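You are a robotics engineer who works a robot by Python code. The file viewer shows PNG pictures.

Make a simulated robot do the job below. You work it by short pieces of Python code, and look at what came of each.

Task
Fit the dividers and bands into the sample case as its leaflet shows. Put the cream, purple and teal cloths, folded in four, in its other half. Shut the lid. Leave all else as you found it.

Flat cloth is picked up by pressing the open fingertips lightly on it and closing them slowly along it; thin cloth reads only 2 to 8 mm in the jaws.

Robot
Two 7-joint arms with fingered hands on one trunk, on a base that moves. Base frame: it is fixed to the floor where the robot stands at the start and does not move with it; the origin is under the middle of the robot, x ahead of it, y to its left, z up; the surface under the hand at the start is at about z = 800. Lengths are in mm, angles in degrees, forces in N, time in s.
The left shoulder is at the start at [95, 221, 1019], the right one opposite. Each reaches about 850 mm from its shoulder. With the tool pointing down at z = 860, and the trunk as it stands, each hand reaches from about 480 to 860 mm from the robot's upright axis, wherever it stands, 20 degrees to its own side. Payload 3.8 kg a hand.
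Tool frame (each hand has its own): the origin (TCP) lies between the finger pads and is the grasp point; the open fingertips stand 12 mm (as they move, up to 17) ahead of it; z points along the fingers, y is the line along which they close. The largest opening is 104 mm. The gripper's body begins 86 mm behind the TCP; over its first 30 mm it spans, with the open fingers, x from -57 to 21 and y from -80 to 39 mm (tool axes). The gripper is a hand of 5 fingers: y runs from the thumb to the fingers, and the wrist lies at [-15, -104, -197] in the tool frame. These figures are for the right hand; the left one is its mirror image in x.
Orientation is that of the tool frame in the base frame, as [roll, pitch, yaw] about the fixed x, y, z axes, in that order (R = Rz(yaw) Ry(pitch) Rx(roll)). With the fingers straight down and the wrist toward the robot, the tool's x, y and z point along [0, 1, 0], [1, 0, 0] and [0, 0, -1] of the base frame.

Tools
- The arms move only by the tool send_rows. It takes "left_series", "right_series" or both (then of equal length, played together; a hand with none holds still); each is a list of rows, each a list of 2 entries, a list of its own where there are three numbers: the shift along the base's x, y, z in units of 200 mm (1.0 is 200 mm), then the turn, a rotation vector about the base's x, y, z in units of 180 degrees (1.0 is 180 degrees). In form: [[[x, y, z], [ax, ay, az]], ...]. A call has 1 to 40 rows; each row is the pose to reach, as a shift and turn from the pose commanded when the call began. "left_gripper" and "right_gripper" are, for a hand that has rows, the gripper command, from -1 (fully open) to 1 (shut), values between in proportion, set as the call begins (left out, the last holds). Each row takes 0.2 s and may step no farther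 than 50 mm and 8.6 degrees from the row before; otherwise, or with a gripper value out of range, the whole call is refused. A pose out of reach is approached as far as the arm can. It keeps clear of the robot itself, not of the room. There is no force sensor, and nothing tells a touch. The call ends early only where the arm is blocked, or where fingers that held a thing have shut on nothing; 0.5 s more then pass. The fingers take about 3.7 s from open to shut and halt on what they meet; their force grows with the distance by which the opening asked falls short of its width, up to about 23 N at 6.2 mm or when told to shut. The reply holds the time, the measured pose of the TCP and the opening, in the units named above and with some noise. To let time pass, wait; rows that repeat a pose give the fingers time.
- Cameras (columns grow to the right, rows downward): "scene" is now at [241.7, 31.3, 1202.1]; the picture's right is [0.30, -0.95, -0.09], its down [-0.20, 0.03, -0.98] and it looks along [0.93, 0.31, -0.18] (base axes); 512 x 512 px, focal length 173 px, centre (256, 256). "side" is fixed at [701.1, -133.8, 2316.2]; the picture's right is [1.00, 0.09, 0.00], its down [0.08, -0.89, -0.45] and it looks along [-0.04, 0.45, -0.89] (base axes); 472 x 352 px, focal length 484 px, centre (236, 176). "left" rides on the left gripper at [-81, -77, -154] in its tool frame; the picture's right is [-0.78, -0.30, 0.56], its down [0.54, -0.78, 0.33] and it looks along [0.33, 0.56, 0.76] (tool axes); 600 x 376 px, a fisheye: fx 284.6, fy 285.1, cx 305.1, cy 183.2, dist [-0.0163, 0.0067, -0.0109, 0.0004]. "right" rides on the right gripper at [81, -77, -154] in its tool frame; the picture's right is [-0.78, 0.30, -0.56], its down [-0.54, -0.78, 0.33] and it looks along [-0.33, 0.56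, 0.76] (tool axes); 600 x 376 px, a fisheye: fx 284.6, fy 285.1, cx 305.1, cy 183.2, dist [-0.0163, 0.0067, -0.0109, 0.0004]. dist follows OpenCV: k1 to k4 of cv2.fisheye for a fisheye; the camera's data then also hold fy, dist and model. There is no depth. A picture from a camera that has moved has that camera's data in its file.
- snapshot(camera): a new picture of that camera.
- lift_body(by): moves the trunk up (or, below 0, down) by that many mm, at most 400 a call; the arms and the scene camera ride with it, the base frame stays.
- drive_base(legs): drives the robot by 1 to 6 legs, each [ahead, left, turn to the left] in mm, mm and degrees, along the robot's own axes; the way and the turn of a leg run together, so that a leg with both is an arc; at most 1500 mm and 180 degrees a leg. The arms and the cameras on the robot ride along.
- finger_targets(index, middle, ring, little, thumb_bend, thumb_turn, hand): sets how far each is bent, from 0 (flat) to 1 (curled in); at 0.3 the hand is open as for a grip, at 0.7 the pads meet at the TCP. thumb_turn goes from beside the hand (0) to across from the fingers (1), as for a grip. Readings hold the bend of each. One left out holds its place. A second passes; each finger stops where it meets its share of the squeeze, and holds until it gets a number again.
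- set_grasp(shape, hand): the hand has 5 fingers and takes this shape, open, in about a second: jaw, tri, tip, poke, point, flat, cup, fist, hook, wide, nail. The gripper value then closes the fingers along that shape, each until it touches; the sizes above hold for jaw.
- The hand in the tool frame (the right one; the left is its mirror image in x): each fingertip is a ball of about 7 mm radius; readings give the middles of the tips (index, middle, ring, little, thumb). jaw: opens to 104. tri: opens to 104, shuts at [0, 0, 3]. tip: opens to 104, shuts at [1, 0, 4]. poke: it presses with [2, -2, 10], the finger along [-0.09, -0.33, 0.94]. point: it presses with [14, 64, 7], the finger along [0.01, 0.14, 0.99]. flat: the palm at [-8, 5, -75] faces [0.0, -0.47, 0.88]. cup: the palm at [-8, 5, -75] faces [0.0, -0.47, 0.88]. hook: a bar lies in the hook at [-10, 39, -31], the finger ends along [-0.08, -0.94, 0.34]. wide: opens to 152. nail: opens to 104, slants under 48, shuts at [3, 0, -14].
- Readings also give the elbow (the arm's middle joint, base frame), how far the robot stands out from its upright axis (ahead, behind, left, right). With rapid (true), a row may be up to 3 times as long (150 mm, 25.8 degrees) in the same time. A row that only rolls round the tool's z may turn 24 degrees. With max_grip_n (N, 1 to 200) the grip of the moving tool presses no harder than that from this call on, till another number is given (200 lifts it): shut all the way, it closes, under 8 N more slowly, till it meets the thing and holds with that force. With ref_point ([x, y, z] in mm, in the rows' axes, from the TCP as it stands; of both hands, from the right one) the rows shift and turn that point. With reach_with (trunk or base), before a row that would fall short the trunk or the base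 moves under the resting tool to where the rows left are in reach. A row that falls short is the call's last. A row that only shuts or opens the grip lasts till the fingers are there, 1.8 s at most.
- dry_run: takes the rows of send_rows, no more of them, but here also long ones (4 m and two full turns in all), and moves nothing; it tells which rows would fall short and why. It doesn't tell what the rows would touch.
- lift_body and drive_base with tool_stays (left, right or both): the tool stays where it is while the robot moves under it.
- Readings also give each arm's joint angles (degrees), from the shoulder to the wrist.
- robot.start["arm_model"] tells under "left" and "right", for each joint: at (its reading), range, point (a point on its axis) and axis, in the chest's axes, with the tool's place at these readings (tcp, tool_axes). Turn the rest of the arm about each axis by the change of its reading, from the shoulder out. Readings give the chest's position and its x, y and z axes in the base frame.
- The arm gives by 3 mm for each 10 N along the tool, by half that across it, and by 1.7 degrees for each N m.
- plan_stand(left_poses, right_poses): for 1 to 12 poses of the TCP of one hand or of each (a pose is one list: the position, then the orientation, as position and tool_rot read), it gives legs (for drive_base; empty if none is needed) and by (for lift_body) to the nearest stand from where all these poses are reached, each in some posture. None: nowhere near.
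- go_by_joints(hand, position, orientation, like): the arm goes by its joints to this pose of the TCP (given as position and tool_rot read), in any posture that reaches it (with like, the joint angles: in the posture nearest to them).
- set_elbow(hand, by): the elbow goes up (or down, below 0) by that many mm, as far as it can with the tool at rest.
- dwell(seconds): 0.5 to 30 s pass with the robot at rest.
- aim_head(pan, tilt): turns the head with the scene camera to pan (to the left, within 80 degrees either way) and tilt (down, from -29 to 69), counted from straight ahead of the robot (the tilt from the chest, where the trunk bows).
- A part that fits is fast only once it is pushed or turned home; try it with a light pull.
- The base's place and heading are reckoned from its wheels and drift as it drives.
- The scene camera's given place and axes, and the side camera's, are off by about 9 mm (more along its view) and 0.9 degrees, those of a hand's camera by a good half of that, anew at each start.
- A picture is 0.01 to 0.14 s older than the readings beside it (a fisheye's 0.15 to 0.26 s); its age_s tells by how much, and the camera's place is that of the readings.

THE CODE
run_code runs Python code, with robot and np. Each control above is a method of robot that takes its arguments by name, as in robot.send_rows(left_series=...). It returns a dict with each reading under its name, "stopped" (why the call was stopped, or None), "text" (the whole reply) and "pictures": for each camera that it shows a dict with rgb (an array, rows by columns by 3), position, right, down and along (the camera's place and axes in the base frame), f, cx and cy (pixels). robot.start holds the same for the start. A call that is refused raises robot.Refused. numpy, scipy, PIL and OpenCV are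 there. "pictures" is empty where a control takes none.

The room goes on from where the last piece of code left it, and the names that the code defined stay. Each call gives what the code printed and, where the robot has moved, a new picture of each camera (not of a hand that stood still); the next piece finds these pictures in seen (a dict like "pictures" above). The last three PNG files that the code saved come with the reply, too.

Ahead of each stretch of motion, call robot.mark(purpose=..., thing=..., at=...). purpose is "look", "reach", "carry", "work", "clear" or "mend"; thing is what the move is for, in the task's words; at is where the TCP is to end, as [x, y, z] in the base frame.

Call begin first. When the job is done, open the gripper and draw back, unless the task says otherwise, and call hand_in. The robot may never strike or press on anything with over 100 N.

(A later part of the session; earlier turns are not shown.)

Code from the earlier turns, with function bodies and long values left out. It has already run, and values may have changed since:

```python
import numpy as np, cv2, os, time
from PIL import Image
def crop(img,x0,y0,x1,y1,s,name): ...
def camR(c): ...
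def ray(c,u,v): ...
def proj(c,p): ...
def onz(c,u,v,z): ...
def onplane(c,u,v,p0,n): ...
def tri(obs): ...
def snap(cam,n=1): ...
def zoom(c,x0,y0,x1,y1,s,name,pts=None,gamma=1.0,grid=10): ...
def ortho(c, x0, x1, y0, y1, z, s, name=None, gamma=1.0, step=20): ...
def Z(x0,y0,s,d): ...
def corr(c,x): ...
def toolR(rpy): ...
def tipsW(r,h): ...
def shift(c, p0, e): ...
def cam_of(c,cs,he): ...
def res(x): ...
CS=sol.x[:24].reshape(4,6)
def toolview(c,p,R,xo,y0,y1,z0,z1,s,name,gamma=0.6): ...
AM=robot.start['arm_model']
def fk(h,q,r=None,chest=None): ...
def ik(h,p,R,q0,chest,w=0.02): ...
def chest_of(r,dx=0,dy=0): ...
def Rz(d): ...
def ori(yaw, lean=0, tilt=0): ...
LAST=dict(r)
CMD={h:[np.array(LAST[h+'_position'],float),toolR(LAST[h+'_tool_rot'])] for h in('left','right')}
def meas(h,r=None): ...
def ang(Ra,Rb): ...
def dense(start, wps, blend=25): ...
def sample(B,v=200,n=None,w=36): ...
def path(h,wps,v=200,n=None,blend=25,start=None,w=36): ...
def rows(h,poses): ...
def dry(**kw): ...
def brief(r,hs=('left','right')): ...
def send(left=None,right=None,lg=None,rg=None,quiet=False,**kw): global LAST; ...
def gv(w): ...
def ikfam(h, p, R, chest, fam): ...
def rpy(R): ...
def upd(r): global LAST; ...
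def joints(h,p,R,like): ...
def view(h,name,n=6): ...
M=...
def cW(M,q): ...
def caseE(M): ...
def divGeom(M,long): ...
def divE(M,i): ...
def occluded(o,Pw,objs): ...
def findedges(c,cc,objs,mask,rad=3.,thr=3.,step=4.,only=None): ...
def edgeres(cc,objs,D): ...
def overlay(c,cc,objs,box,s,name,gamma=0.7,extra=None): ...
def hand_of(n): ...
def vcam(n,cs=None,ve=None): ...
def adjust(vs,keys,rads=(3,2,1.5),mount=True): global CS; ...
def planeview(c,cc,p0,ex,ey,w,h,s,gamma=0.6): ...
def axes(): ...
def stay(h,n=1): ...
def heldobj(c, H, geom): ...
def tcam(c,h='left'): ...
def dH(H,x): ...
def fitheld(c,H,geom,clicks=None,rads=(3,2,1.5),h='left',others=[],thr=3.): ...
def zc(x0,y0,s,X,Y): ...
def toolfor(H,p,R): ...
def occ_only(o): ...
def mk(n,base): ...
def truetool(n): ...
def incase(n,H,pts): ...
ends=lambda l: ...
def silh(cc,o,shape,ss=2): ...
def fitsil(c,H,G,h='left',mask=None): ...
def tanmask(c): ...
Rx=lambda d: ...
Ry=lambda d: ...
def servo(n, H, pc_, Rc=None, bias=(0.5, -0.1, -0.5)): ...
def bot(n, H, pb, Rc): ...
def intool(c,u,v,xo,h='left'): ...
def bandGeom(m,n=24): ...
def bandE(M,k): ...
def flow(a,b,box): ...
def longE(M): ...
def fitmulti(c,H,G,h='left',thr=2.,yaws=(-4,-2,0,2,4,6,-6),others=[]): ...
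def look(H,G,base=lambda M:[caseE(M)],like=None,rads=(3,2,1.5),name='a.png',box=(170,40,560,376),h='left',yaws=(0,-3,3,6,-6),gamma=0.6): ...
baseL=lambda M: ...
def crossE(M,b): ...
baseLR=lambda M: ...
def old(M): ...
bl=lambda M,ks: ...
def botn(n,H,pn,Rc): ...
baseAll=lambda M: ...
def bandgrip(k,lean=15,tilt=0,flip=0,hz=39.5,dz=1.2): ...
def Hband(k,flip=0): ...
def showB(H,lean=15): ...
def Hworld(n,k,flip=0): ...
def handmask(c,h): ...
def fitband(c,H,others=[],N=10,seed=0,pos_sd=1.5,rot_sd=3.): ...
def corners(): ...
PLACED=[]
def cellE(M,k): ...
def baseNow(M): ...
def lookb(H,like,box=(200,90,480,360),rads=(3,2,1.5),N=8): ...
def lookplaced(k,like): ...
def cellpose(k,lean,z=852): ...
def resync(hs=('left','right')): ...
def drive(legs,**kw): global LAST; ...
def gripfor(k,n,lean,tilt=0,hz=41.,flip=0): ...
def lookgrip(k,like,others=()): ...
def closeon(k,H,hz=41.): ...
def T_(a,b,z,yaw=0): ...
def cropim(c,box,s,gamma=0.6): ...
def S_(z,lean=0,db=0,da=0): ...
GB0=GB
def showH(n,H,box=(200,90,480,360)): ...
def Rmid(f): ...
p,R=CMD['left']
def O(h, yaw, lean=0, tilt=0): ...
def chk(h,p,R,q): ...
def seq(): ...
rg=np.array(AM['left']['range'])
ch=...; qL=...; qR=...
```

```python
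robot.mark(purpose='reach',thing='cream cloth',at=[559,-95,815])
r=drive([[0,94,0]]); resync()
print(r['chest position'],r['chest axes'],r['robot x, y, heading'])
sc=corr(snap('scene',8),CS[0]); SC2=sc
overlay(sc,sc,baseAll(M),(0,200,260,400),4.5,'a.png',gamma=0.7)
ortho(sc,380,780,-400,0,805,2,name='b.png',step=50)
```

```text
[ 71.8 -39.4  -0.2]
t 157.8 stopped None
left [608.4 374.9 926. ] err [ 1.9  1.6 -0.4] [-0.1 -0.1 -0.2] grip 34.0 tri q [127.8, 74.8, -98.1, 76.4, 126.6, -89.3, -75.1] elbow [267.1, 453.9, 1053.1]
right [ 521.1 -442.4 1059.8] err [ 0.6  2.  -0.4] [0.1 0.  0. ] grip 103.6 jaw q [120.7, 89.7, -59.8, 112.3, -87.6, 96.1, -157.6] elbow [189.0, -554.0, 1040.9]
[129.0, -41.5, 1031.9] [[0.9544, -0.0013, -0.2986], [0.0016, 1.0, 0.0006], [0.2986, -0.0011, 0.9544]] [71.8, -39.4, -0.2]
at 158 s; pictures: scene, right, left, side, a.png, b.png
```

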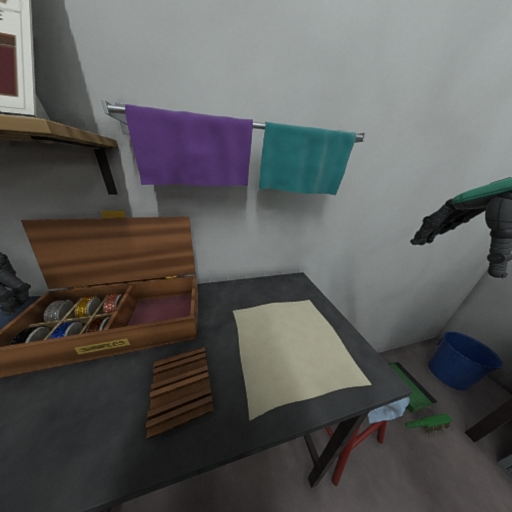

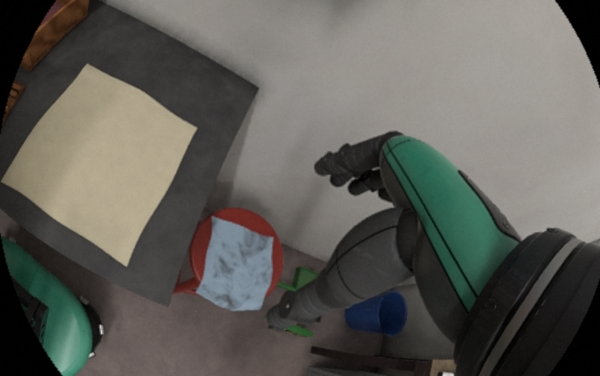

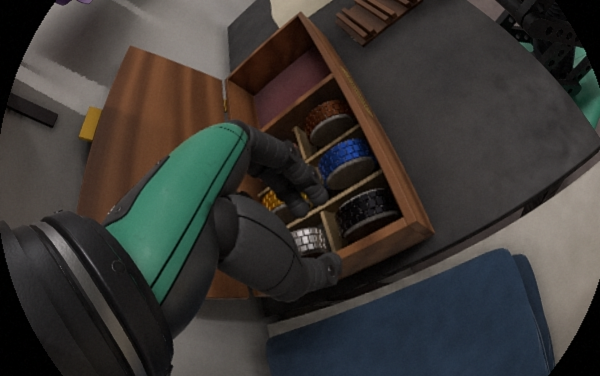

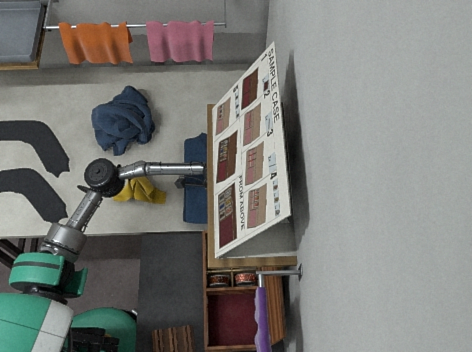

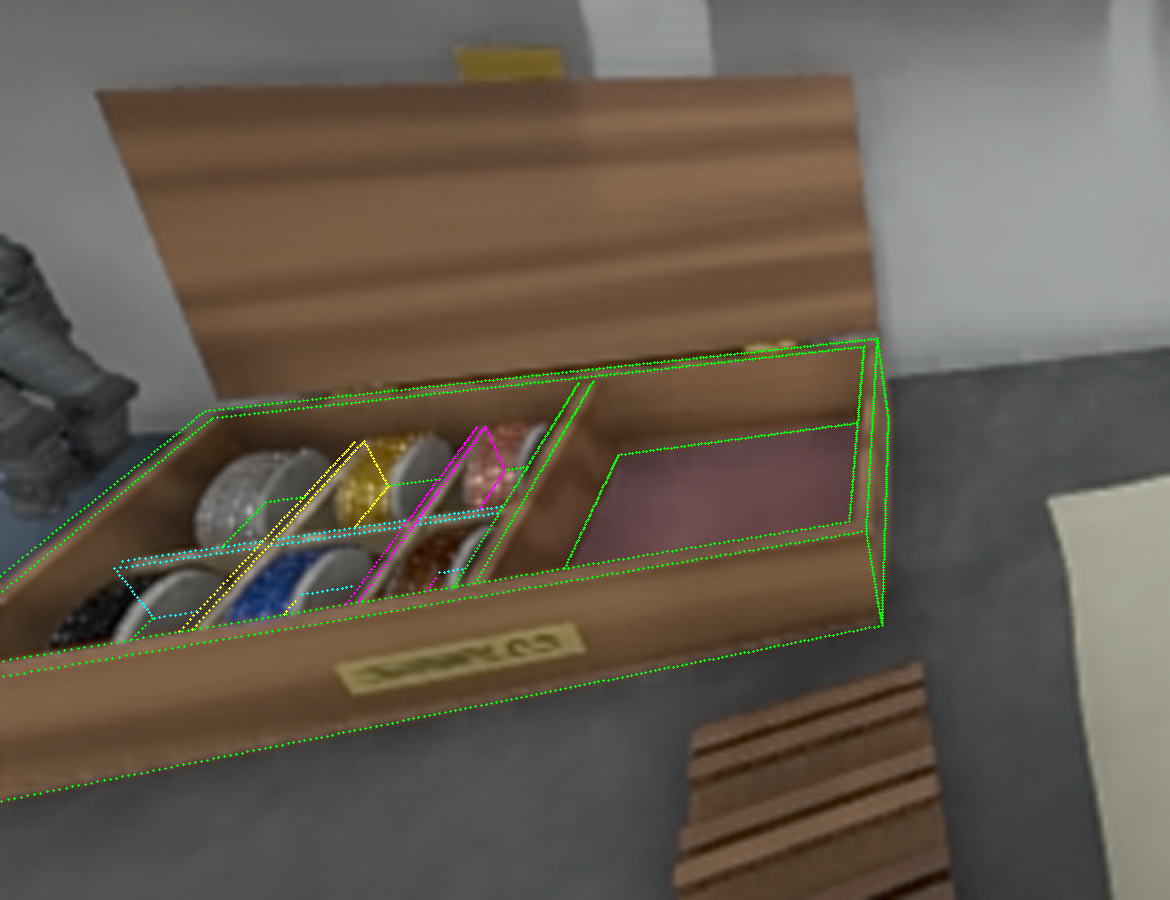

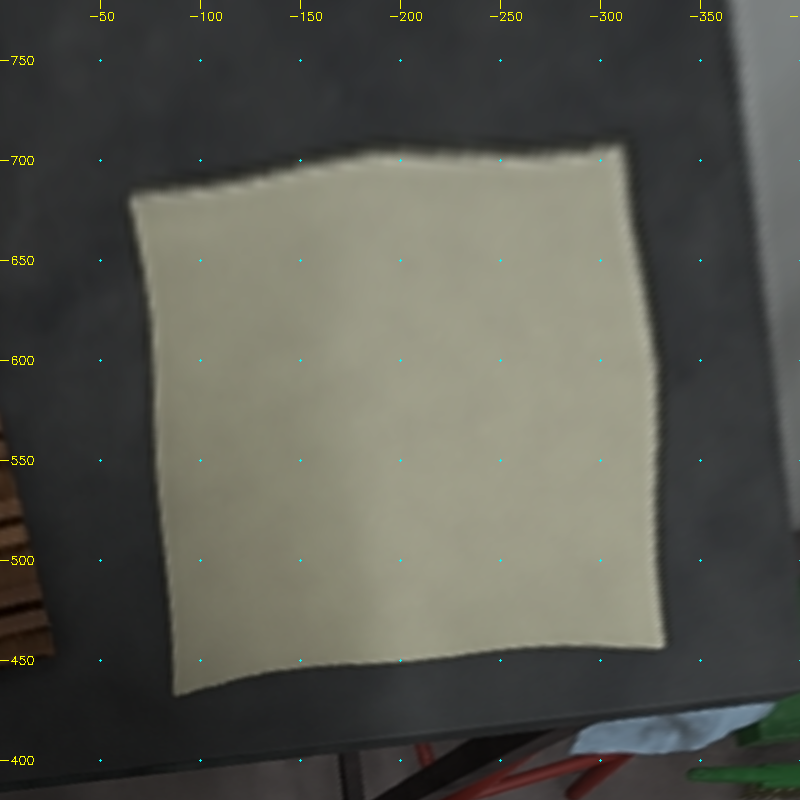

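```python
ch=chest_of(LAST)
midL=np.array([557.5,-75.]); midR=np.array([580.5,-326.]); u=(midL-midR)/np.linalg.norm(midL-midR); print(u,np.degrees(np.arctan2(-u[0],u[1])))
gL=midL-19*u; gR=midR+19*u; print(gL,gR)
RL=O('left',1,-8,0); RR=O('right',9,-8,0)
qR0=np.array(LAST['right_joint angles'])
qR1=chk('right',(*gR,890),RR,np.array([114,72,-87,129,74,-66,54.]))
for f in np.linspace(0,1,11):
    p,R,pts,_=fk('right',qR0+(qR1-qR0)*f,chest=ch); print(np.round(p),'wrist',np.round(pts[5]),'cam',np.round(p+R@[81,-77,-154]))
```

```text
[-0.1  1. ] 5.235589661798442
[559.2 -93.9] [ 578.8 -307.1]
right [ 579. -307.  890.] [112.  86. -84. 126.  83. -64.  36.] err 0.0 elbow [ 217. -552. 1028.] wrist [ 482. -365. 1083.] cam [ 494. -261. 1054.]
[ 521. -442. 1060.] wrist [ 417. -457. 1257.] cam [ 444. -361. 1214.]
[ 538. -341. 1078.] wrist [ 429. -447. 1242.] cam [ 459. -343. 1251.]
[ 537. -262. 1128.] wrist [ 440. -438. 1226.] cam [ 480. -355. 1284.]
[ 541. -225. 1195.] wrist [ 450. -429. 1209.] cam [ 512. -388. 1288.]
[ 563. -232. 1253.] wrist [ 459. -419. 1192.] cam [ 549. -421. 1252.]
[ 607. -269. 1274.] wrist [ 466. -410. 1174.] cam [ 572. -432. 1183.]
[ 658. -314. 1244.] wrist [ 472. -401. 1156.] cam [ 569. -411. 1107.]
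[ 693. -345. 1166.] wrist [ 476. -392. 1138.] cam [ 541. -367. 1054.]
[ 694. -352. 1063.] wrist [ 480. -383. 1120.] cam [ 509. -319. 1037.]
[ 654. -336.  963.] wrist [ 482. -374. 1101.] cam [ 490. -281. 1045.]
[ 579. -307.  890.] wrist [ 482. -365. 1083.] cam [ 494. -261. 1054.]
at 158 s; pictures: none, as the robot has not moved
```

```python
robot.mark(purpose='reach',thing='cream cloth',at=[*map(float,gR),815.])
r=upd(robot.set_grasp(shape='tri',hand='right')); print(r['right_fingertips'])
try:
    r=joints('right',np.array([*gR,890.]),RR,qR1)
except robot.Refused as e: print('refused',e)
```

```text
[[7.9, 57.7, 2.9], [-8.8, 59.4, 4.8], [-25.7, -7.1, -53.4], [-36.4, -8.6, -56.1], [-0.1, -59.2, 1.2]]
t 163.6 stopped None
right [ 579.  -306.9  889.8] err [ 0.2  0.2 -0.2] [-0.2 -0.   0. ] grip 102.1 tri q [102.1, 85.5, -73.6, 125.4, 82.1, -64.3, 36.1] elbow [217.1, -551.1, 1027.1]
at 164 s; pictures: scene, right, side
```

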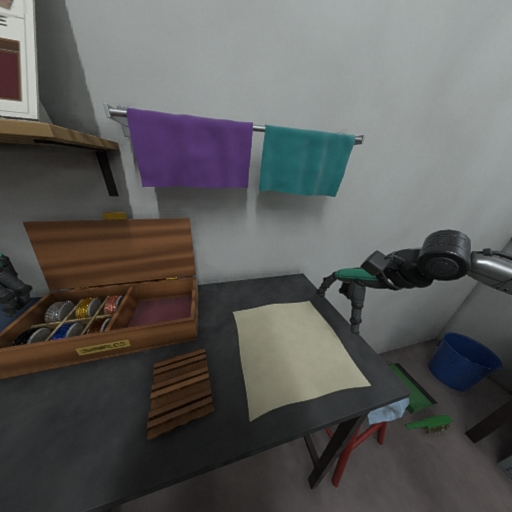

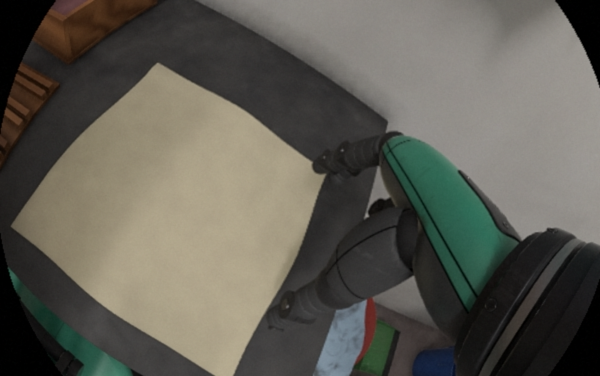

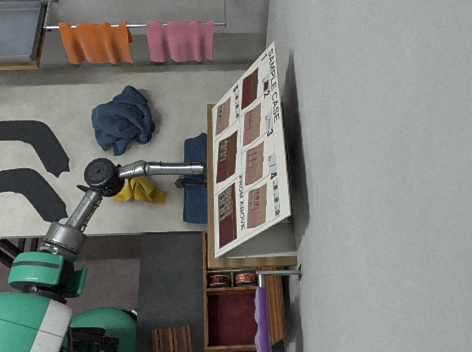

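```python
wl=[(np.array([600,120,922.]),ori(-45,0,0)),(np.array([566,-75,885.]),O('left',-3,-8,0)),(np.array([*gL,840.]),RL),(np.array([*gL,824.]),RL)]
pl=path('left',wl,v=230,w=36)
pl=pl[:-1]+[(np.array([*gL,829.]),RL),pl[-1]] if pl[-2][0][2]>836 else pl
pr=path('right',[(np.array([*gR,824.]),RR)],n=len(pl))
print(len(pl)); print(dry(left=pl,right=pr)[:300])
robot.mark(purpose='reach',thing='cream cloth',at=[*map(float,gL),815.])
r=send(left=pl,right=pr,lg=gv(46),rg=gv(46),max_grip_n=10)
print(r['left_fingertips'],r['right_fingertips'])
```

```text
16
every row is in reach
left fingertips at the last pose, as now bent (base frame): [[583.0, -103.0, 821.0], [583.0, -85.0, 819.0], [551.0, -61.0, 875.0], [550.0, -48.0, 880.0], [535.0, -94.0, 821.0]]
right fingertips at the last pose, as now bent (base frame): [[635.0, -290.0, 822.0], [638.0, -306.0,
t 167.3 stopped None
left [559.  -93.3 824.2] err [-0.2  0.6  0.2] [ 0.1  0.2 -0. ] grip 45.6 tri q [128.5, 21.6, -108.7, 118.3, 63.3, -70.9, 108.2] elbow [433.1, 261.1, 1113.9]
right [ 578.8 -307.6  824. ] err [ 0.  -0.5  0. ] [-0.2 -0.   0. ] grip 45.1 tri q [95.3, 86.8, -78.4, 126.8, 74.0, -55.2, 38.2] elbow [211.0, -552.1, 1016.9]
[[-9.4, 30.2, 4.3], [8.0, 30.8, 3.8], [25.1, -6.4, -55.0], [36.0, -8.0, -61.7], [-0.4, -30.9, 2.8]] [[9.6, 29.9, 4.5], [-10.0, 29.7, 3.9], [-26.2, -7.0, -54.6], [-35.9, -7.7, -60.7], [-0.4, -31.2, 2.9]]
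at 167 s; pictures: scene, right, left, side
```

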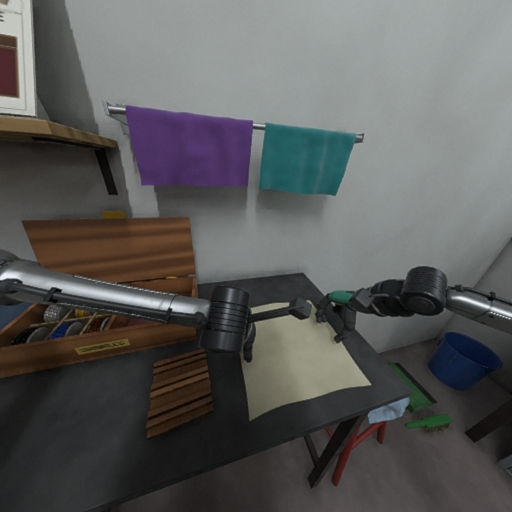

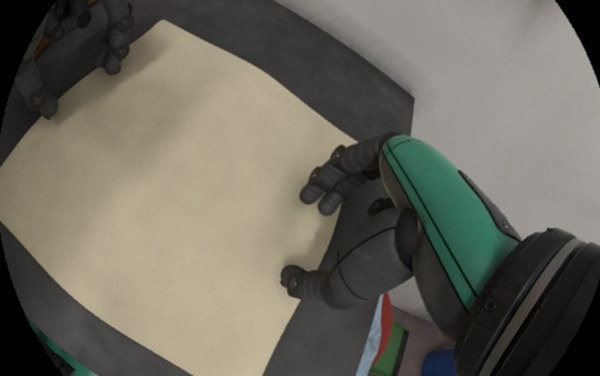

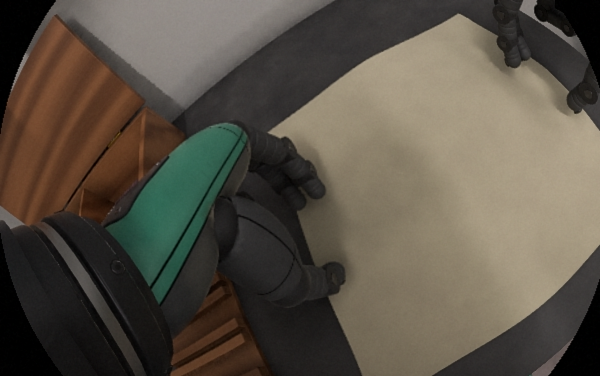

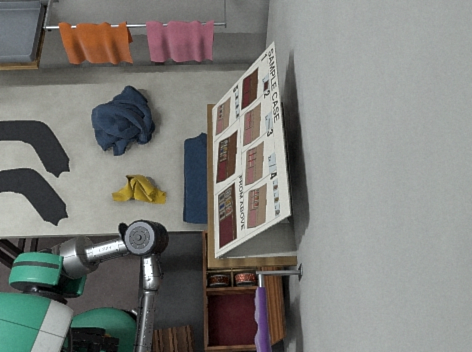

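```python
def hv(h,n=4):
    c=view(h,'tmp'+h,n); d=corr(c,CS[2 if h=='left' else 1]); d['rgb']=c['rgb']; return d
def tips(h):
    p,R=meas(h); return p+np.array(LAST[h+'_fingertips'])@R.T
cl,cr=hv('left'),hv('right')
T=np.vstack([tips('left')[[0,1,4]],tips('right')[[0,1,4]]]); print(T)
def zz(c,box,s,pts=None,gamma=0.7):
    zoom(c,*box,s,'t.png',pts=None if pts is None else proj(c,pts),gamma=gamma); return np.array(Image.open('t.png'))
def grid(ims,ncol,name):
    H=max(i.shape[0] for i in ims); Wd=max(i.shape[1] for i in ims); nr=(len(ims)+ncol-1)//ncol
    out=np.zeros((H*nr,Wd*ncol,3),np.uint8)
    for k,i in enumerate(ims): out[(k//ncol)*H:(k//ncol)*H+i.shape[0],(k%ncol)*Wd:(k%ncol)*Wd+i.shape[1]]=i
    Image.fromarray(out).save(name)
G=T.copy(); G[:,2]=805
PP=np.vstack([T,G])
grid([zz(cl,(260,160,400,310),4,PP),zz(cl,(460,0,600,150),4,PP),zz(cr,(0,0,140,150),4,PP),zz(cr,(250,160,390,310),4,PP)],2,'a.png')
grid([ortho(cl,420,720,-350,-50,805,2,step=50),ortho(cr,420,720,-350,-50,805,2,step=50)],2,'b.png')
```

```text
[[ 589.4 -102.7  821.1]
 [ 589.7  -85.4  819.2]
 [ 528.1  -94.6  821.6]
 [ 606.7 -292.9  820.8]
 [ 609.6 -312.2  818.8]
 [ 548.  -312.5  821.1]]
at 167 s; pictures: t.png, a.png, b.png
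```

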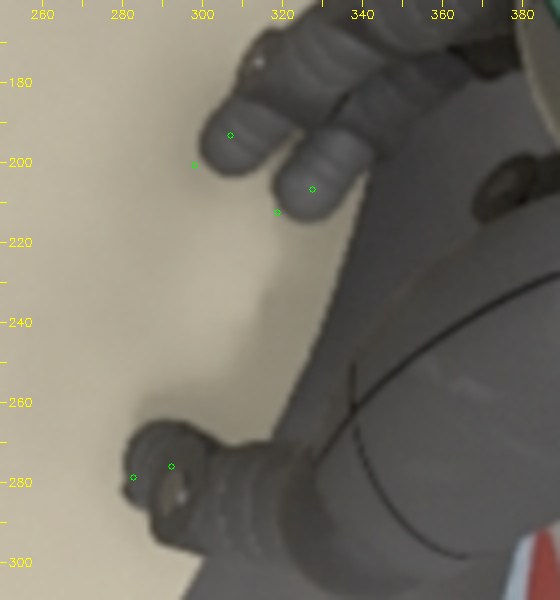

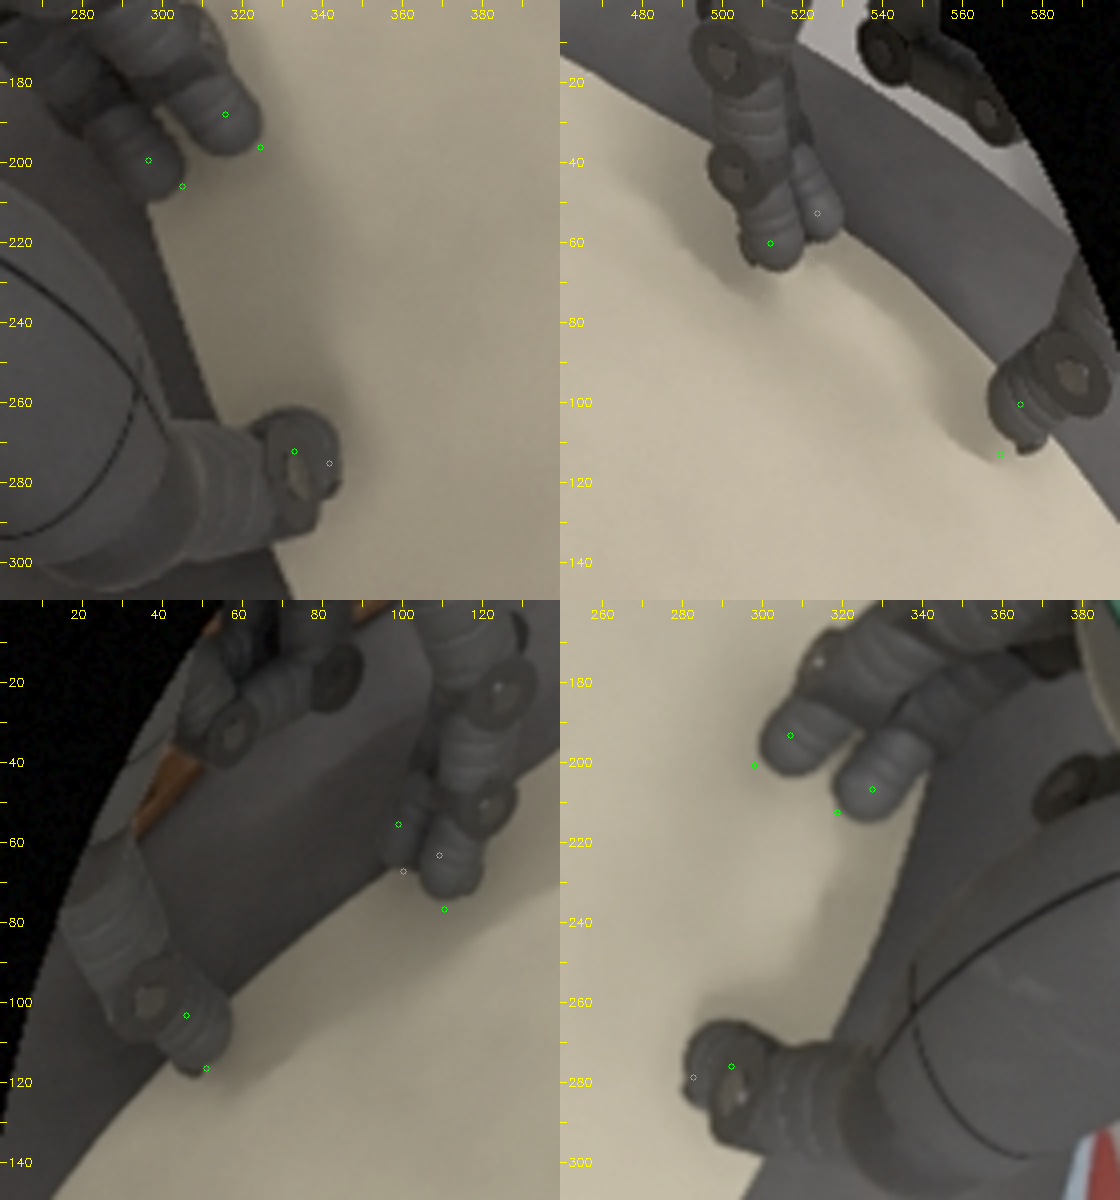

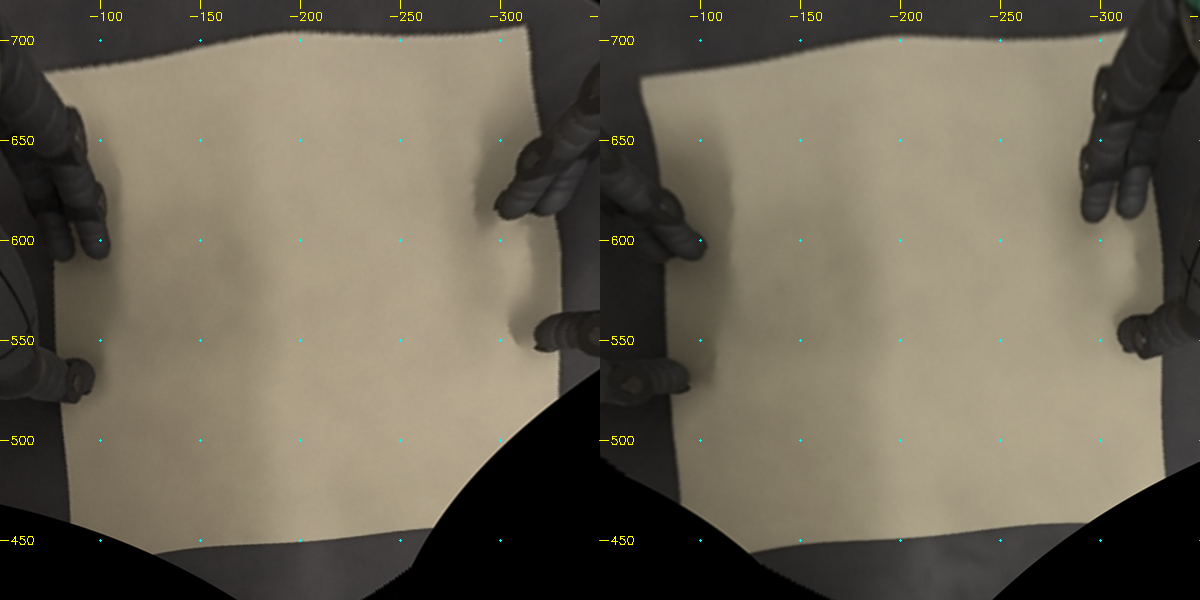

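```python
pL=np.array([gL[0]+0.3,gL[1]-3,816.]); pR=np.array([gR[0],gR[1]+1,814.5])
r=send(left=[(pL+[0,0,3],RL),(pL,RL)],right=[(pR+[0,0,3],RR),(pR,RR)])
print(r['left_fingertips'],r['left_bend']); print(r['right_fingertips'],r['right_bend'])
print(tips('left')[[0,1,4]],tips('right')[[0,1,4]])
```

```text
t 168.1 stopped None
left [559.3 -96.8 816.5] err [-0.2  0.1  0.5] [ 0.1  0.1 -0. ] grip 45.8 tri q [127.6, 20.8, -109.1, 117.8, 62.2, -70.8, 109.0] elbow [436.0, 257.1, 1110.0]
right [ 579.1 -306.5  814.5] err [ 0.3 -0.4  0. ] [-0.3 -0.   0. ] grip 45.1 tri q [94.3, 86.6, -79.0, 126.8, 72.5, -54.0, 38.9] elbow [212.1, -551.9, 1015.8]
[[-9.4, 30.2, 4.3], [8.4, 30.3, 3.2], [25.1, -6.4, -55.0], [36.0, -8.0, -61.7], [-0.4, -30.9, 2.8]] [0.52, 0.52, 0.95, 0.96, 0.53, 1.0]
[[9.6, 29.9, 4.5], [-10.0, 29.7, 3.9], [-26.2, -7.0, -54.6], [-35.9, -7.7, -60.7], [-0.4, -31.2, 2.9]] [0.52, 0.52, 0.95, 0.96, 0.52, 1.0]
[[ 589.7 -106.2  813.5]
 [ 589.5  -88.4  812.1]
 [ 528.4  -98.1  813.8]] [[ 607.  -291.8  811.3]
 [ 609.9 -311.1  809.3]
 [ 548.3 -311.4  811.6]]
at 168 s; pictures: scene, right, left, side
```

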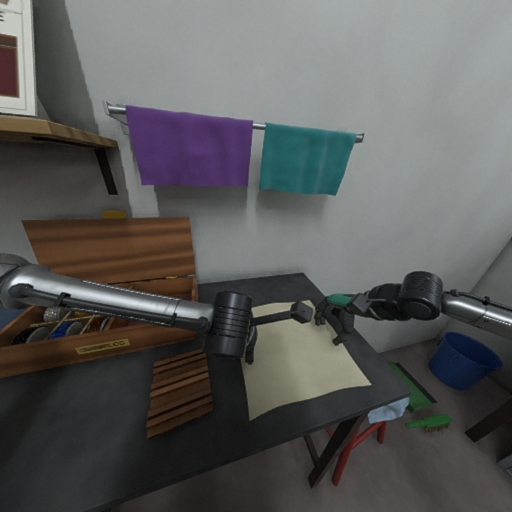

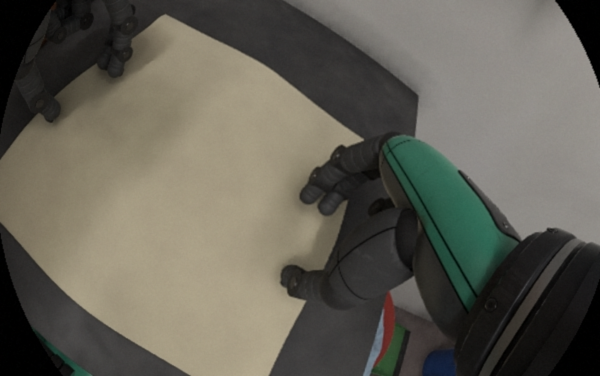

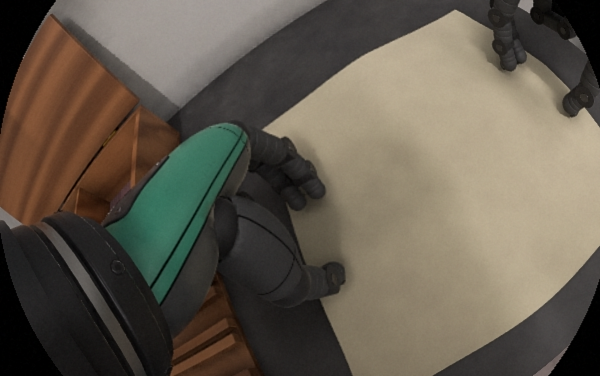

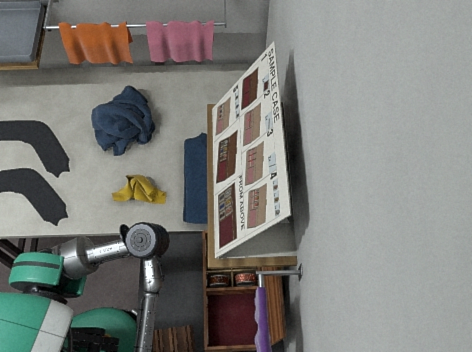

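```python
pL[2]=813.3; pR[2]=811
r=send(left=[(pL,RL)],right=[(pR,RR)])
def rep(r=None):
    r=r or LAST
    for h in('left','right'): print(h,r[h+'_grip_width'],np.array(r[h+'_fingertips'])[[0,1,4]].tolist(),r[h+'_bend'],'z',tips(h)[[0,1,4],2])
rep()
```

```text
t 168.6 stopped None
left [559.7 -96.5 815.9] err [0.2 0.4 2.6] [ 0.1 -0.2 -0.1] grip 46.0 tri q [127.4, 20.7, -109.3, 117.7, 61.6, -70.8, 109.1] elbow [435.8, 257.0, 1109.2]
right [ 579.5 -306.5  813. ] err [ 0.7 -0.4  2. ] [-0.2 -0.3 -0. ] grip 45.4 tri q [93.9, 86.6, -79.1, 126.8, 72.0, -53.5, 39.0] elbow [212.1, -551.9, 1015.8]
left 46.0 [[-9.4, 30.2, 4.3], [8.4, 30.3, 3.2], [-0.4, -30.9, 2.8]] [0.52, 0.53, 0.95, 0.96, 0.53, 1.0] z [813.  811.7 813.1]
right 45.4 [[9.6, 29.9, 4.5], [-10.0, 29.7, 3.9], [-0.4, -31.2, 2.9]] [0.52, 0.53, 0.95, 0.96, 0.52, 1.0] z [810.  807.9 809.9]
at 169 s; pictures: scene, side
```

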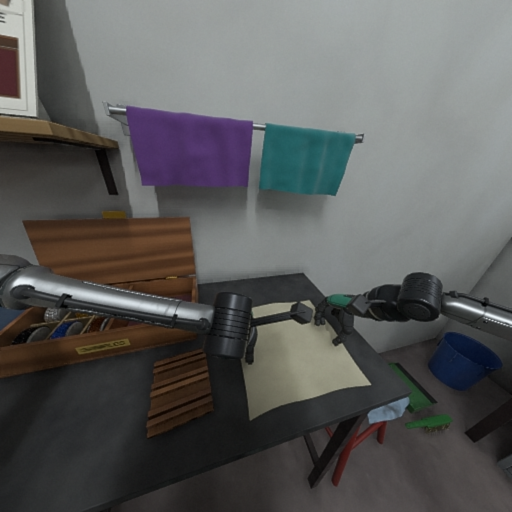

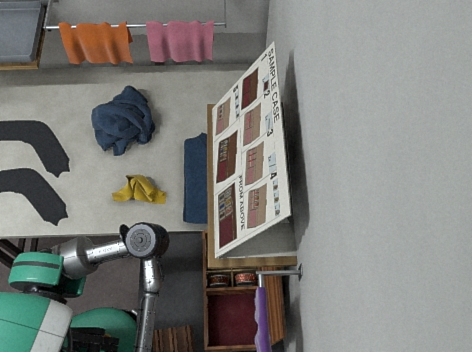

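```python
RL=O('left',1,-8,1); RR=O('right',9,-8,1)
pL[2]=814.3; pR[2]=811.5
robot.mark(purpose='work',thing='cream cloth',at=list(map(float,pL)))
r=send(left=[(pL,RL)]*9,right=[(pR,RR)]*9,lg=1,rg=1,max_grip_n=10)
rep()
cl,cr=hv('left'),hv('right')
grid([zz(cl,(260,160,400,310),4),zz(cl,(460,0,600,150),4),zz(cr,(0,0,140,150),4),zz(cr,(250,160,390,310),4)],2,'a.png')
```

```text
t 170.9 stopped None
left [559.4 -97.3 817.5] err [-0.1 -0.4  3.2] [-0.1 -0.3  0.2] grip 0.0 tri q [127.5, 20.5, -109.3, 118.3, 60.5, -71.4, 110.6] elbow [436.1, 256.0, 1110.1]
right [ 578.7 -305.7  814.3] err [-0.1  0.4  2.8] [ 0.  -0.2  0.3] grip 0.0 tri q [93.8, 87.3, -79.1, 127.3, 71.7, -52.4, 39.2] elbow [208.9, -551.9, 1016.0]
left 0.0 [[-9.6, 0.4, 3.3], [7.6, 4.1, 4.9], [-1.0, -10.0, 5.2]] [0.71, 0.7, 0.95, 0.96, 0.7, 1.0] z [815.6 811.7 812.3]
right 0.0 [[8.1, 0.4, 2.8], [-7.8, 5.1, 3.9], [0.0, -11.5, 3.5]] [0.71, 0.7, 0.95, 0.96, 0.7, 1.0] z [812.7 809.5 810.6]
at 172 s; pictures: scene, right, left, side, t.png, a.png
```

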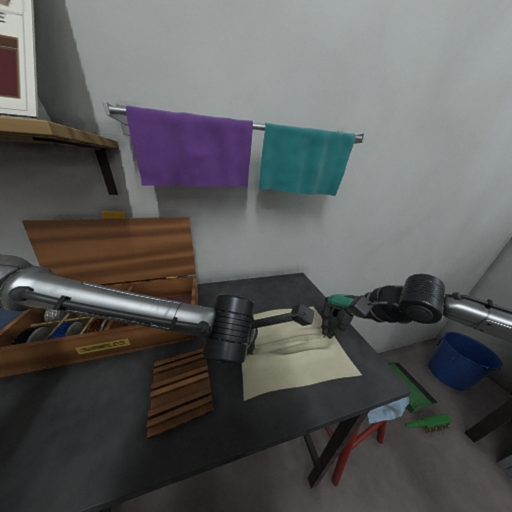

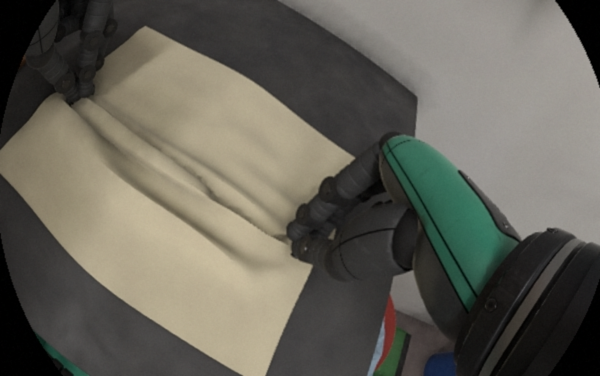

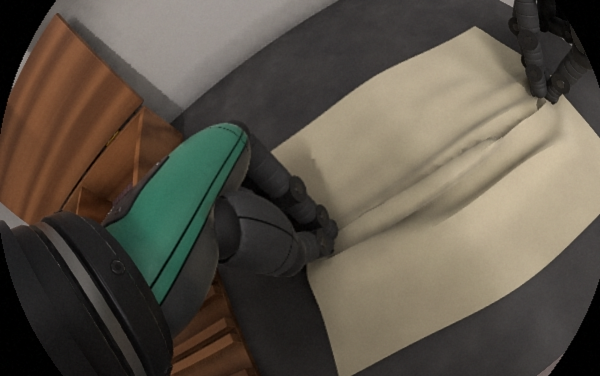

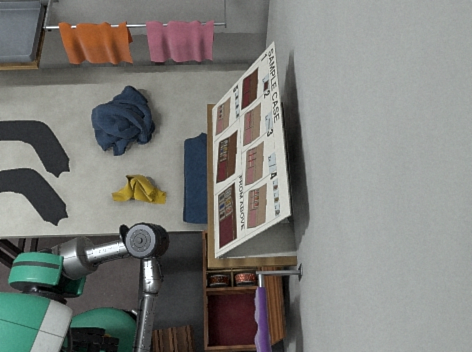

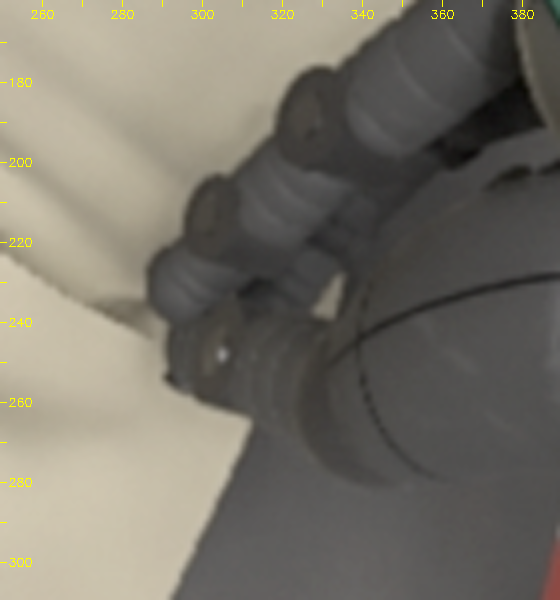

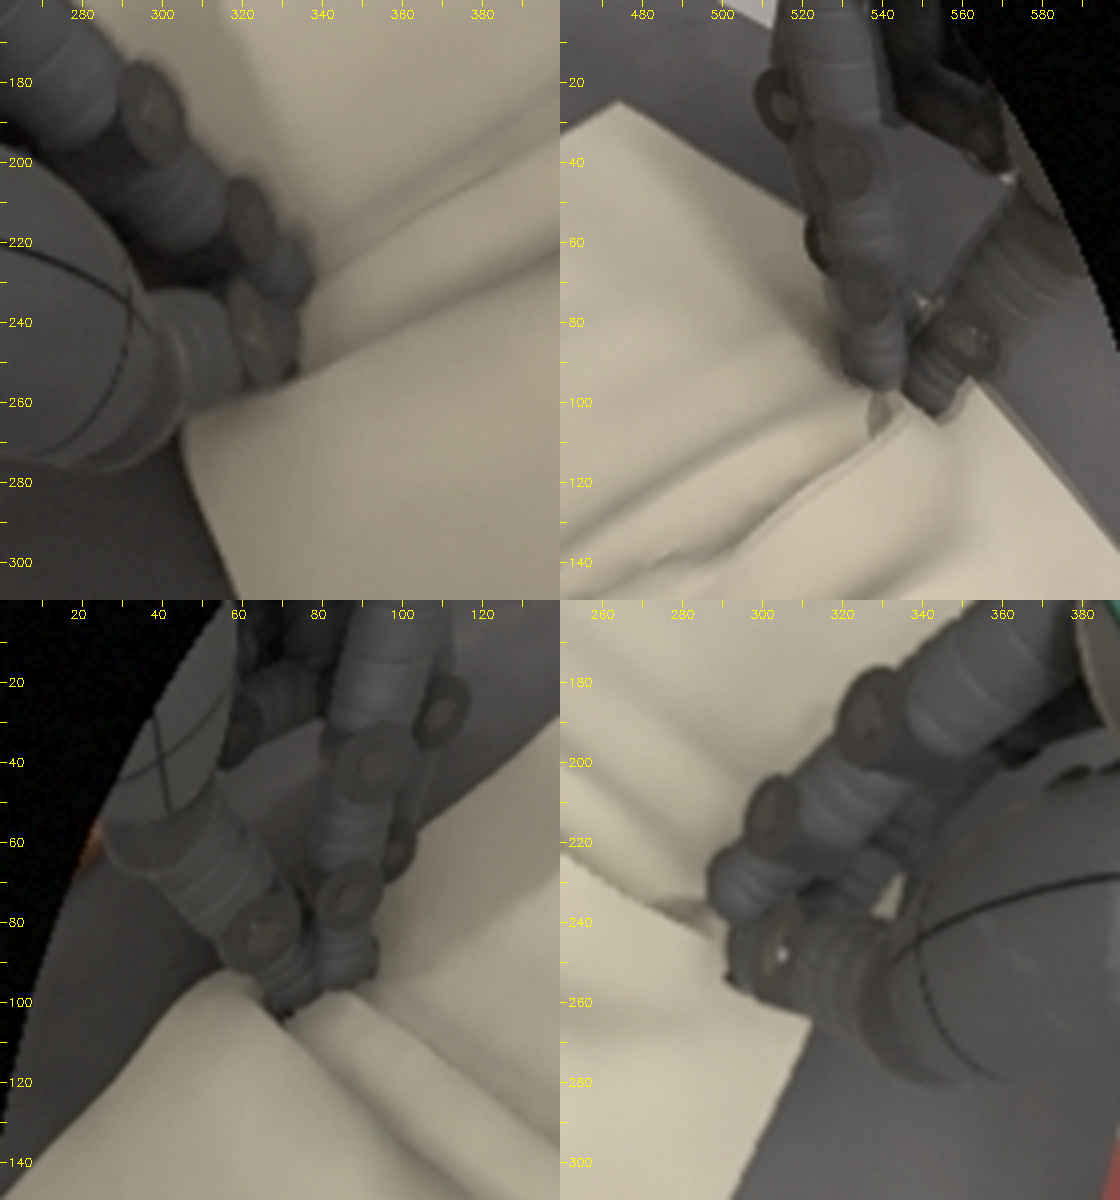

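```python
r=send(left=[(pL+[0,0,z],RL) for z in(8,18,32)],right=[(pR+[0,0,z],RR) for z in(8,18,32)])
rep()
cl,cr=hv('left'),hv('right')
grid([zz(cl,(260,160,400,310),4),zz(cl,(460,0,600,150),4),zz(cr,(0,0,140,150),4),zz(cr,(250,160,390,310),4)],2,'a.png')
import os; os.remove('t.png')
```

```text
t 172.6 stopped None
left [559.1 -96.5 846.7] err [-0.4  0.4  0.4] [ 0.  -0.2  0.2] grip 0.0 tri q [129.7, 21.8, -106.0, 118.4, 64.7, -73.3, 107.5] elbow [430.9, 262.0, 1119.8]
right [ 578.7 -306.2  843.9] err [-0.1 -0.1  0.4] [0.  0.  0.1] grip 0.0 tri q [96.0, 87.4, -75.8, 127.4, 76.0, -56.7, 37.8] elbow [208.0, -552.8, 1019.9]
left 0.0 [[-8.4, -1.9, 3.0], [8.9, 4.1, 4.9], [0.3, -7.7, 3.8]] [0.71, 0.7, 1.0, 1.0, 0.7, 1.0] z [844.9 840.7 842.7]
right 0.0 [[9.1, -1.3, 3.7], [-8.8, 4.9, 3.8], [-0.3, -7.1, 2.9]] [0.71, 0.71, 1.0, 1.0, 0.7, 1.0] z [841.5 839.  840.9]
at 173 s; pictures: scene, right, left, side, a.png
```

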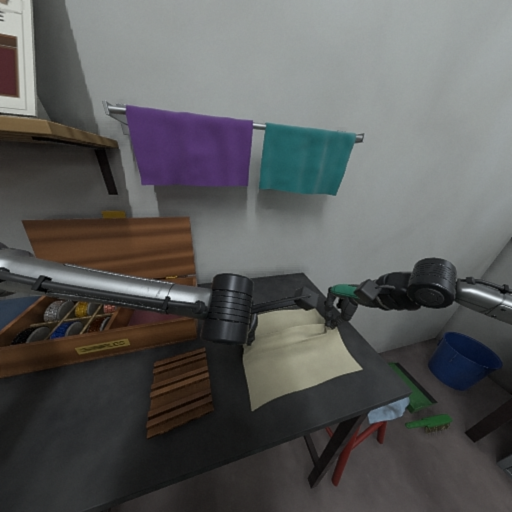

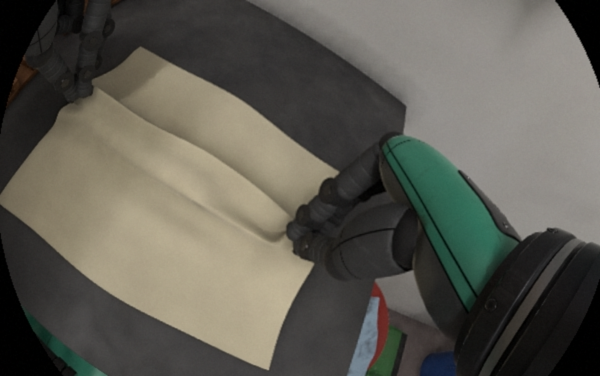

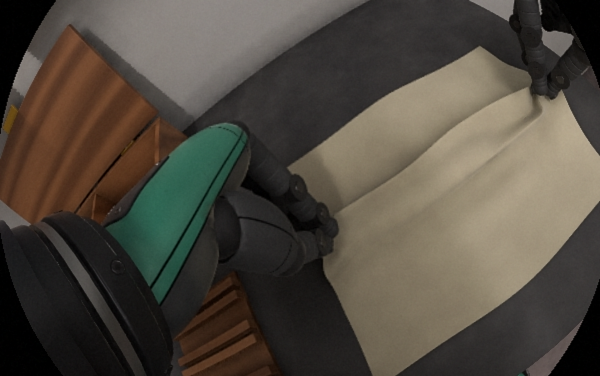

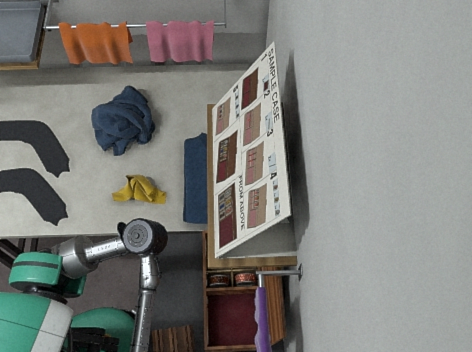

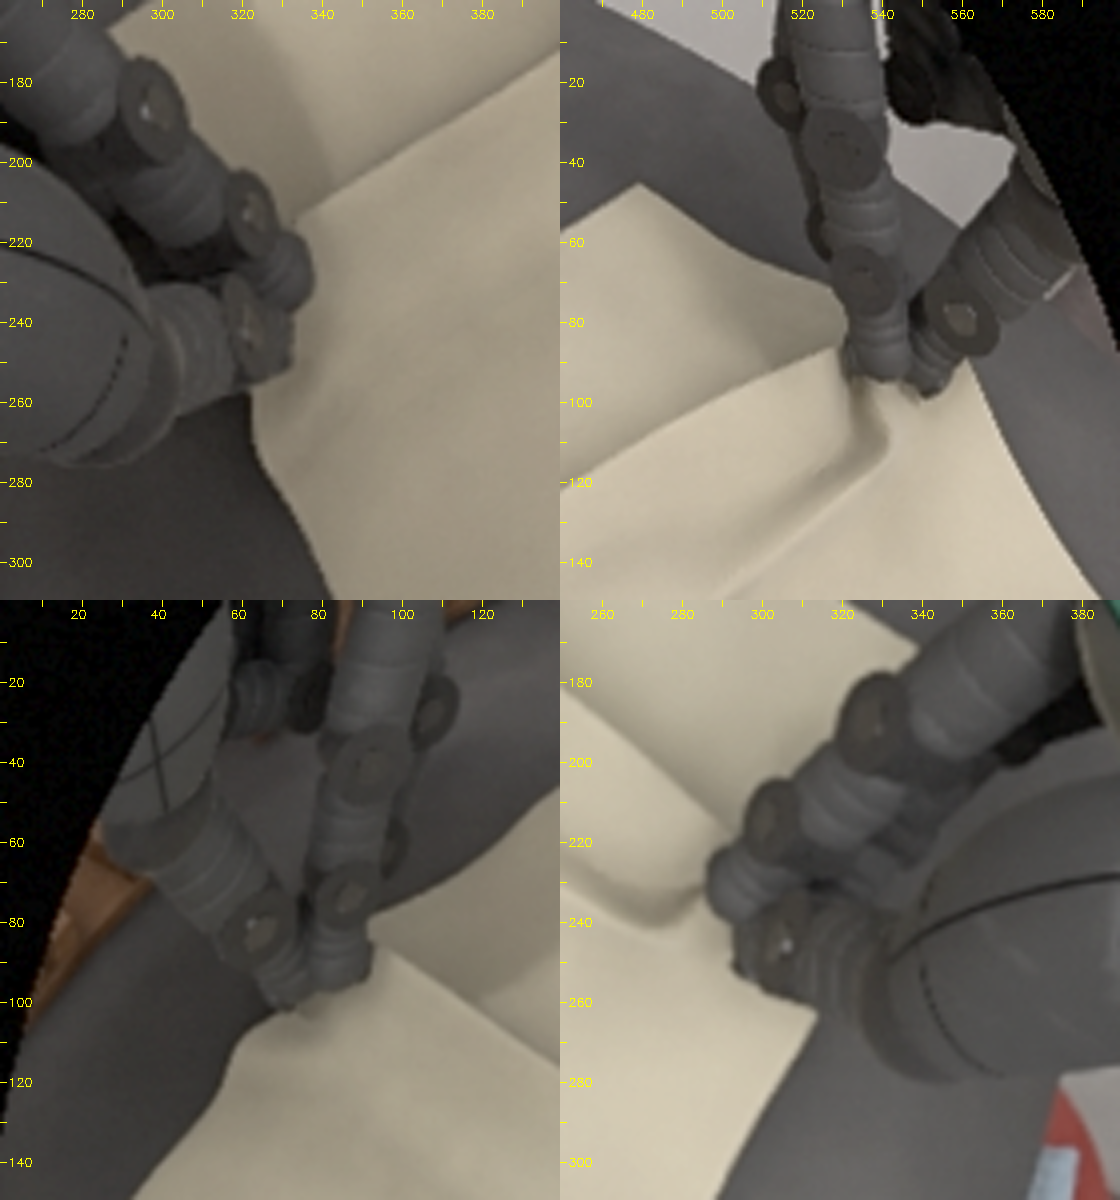

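```python
robot.mark(purpose='work',thing='cream cloth',at=list(map(float,pL+[0,0,130])))
zs=(55,80,105,122,130)
r=send(left=[(pL+[0,0,z],RL) for z in zs],right=[(pR+[0,0,z+2],RR) for z in zs])
rep()
sc=corr(snap('scene',4),CS[0])
zoom(sc,200,240,400,420,5,'a.png',gamma=0.7)
```

```text
t 174.0 stopped None
left [559.6 -96.6 945.2] err [0.1 0.3 0.9] [ 0.1 -0.2  0.2] grip 0.0 tri q [137.0, 23.5, -96.8, 114.4, 78.1, -78.6, 97.9] elbow [410.9, 269.0, 1157.1]
right [ 578.8 -306.5  943.4] err [ 0.  -0.4 -0.1] [0.1 0.  0.1] grip 0.0 tri q [104.5, 83.4, -66.2, 123.2, 87.2, -71.6, 35.2] elbow [226.9, -548.9, 1030.0]
left 0.0 [[-8.4, -1.9, 3.0], [8.9, 4.1, 4.9], [0.3, -7.7, 3.8]] [0.71, 0.7, 1.0, 1.0, 0.7, 1.0] z [943.3 939.2 941.2]
right 0.0 [[9.1, -1.3, 3.7], [-8.8, 4.9, 3.8], [-0.3, -7.1, 2.9]] [0.71, 0.71, 1.0, 1.0, 0.7, 1.0] z [941.  938.5 940.4]
at 175 s; pictures: scene, right, left, side, a.png
```

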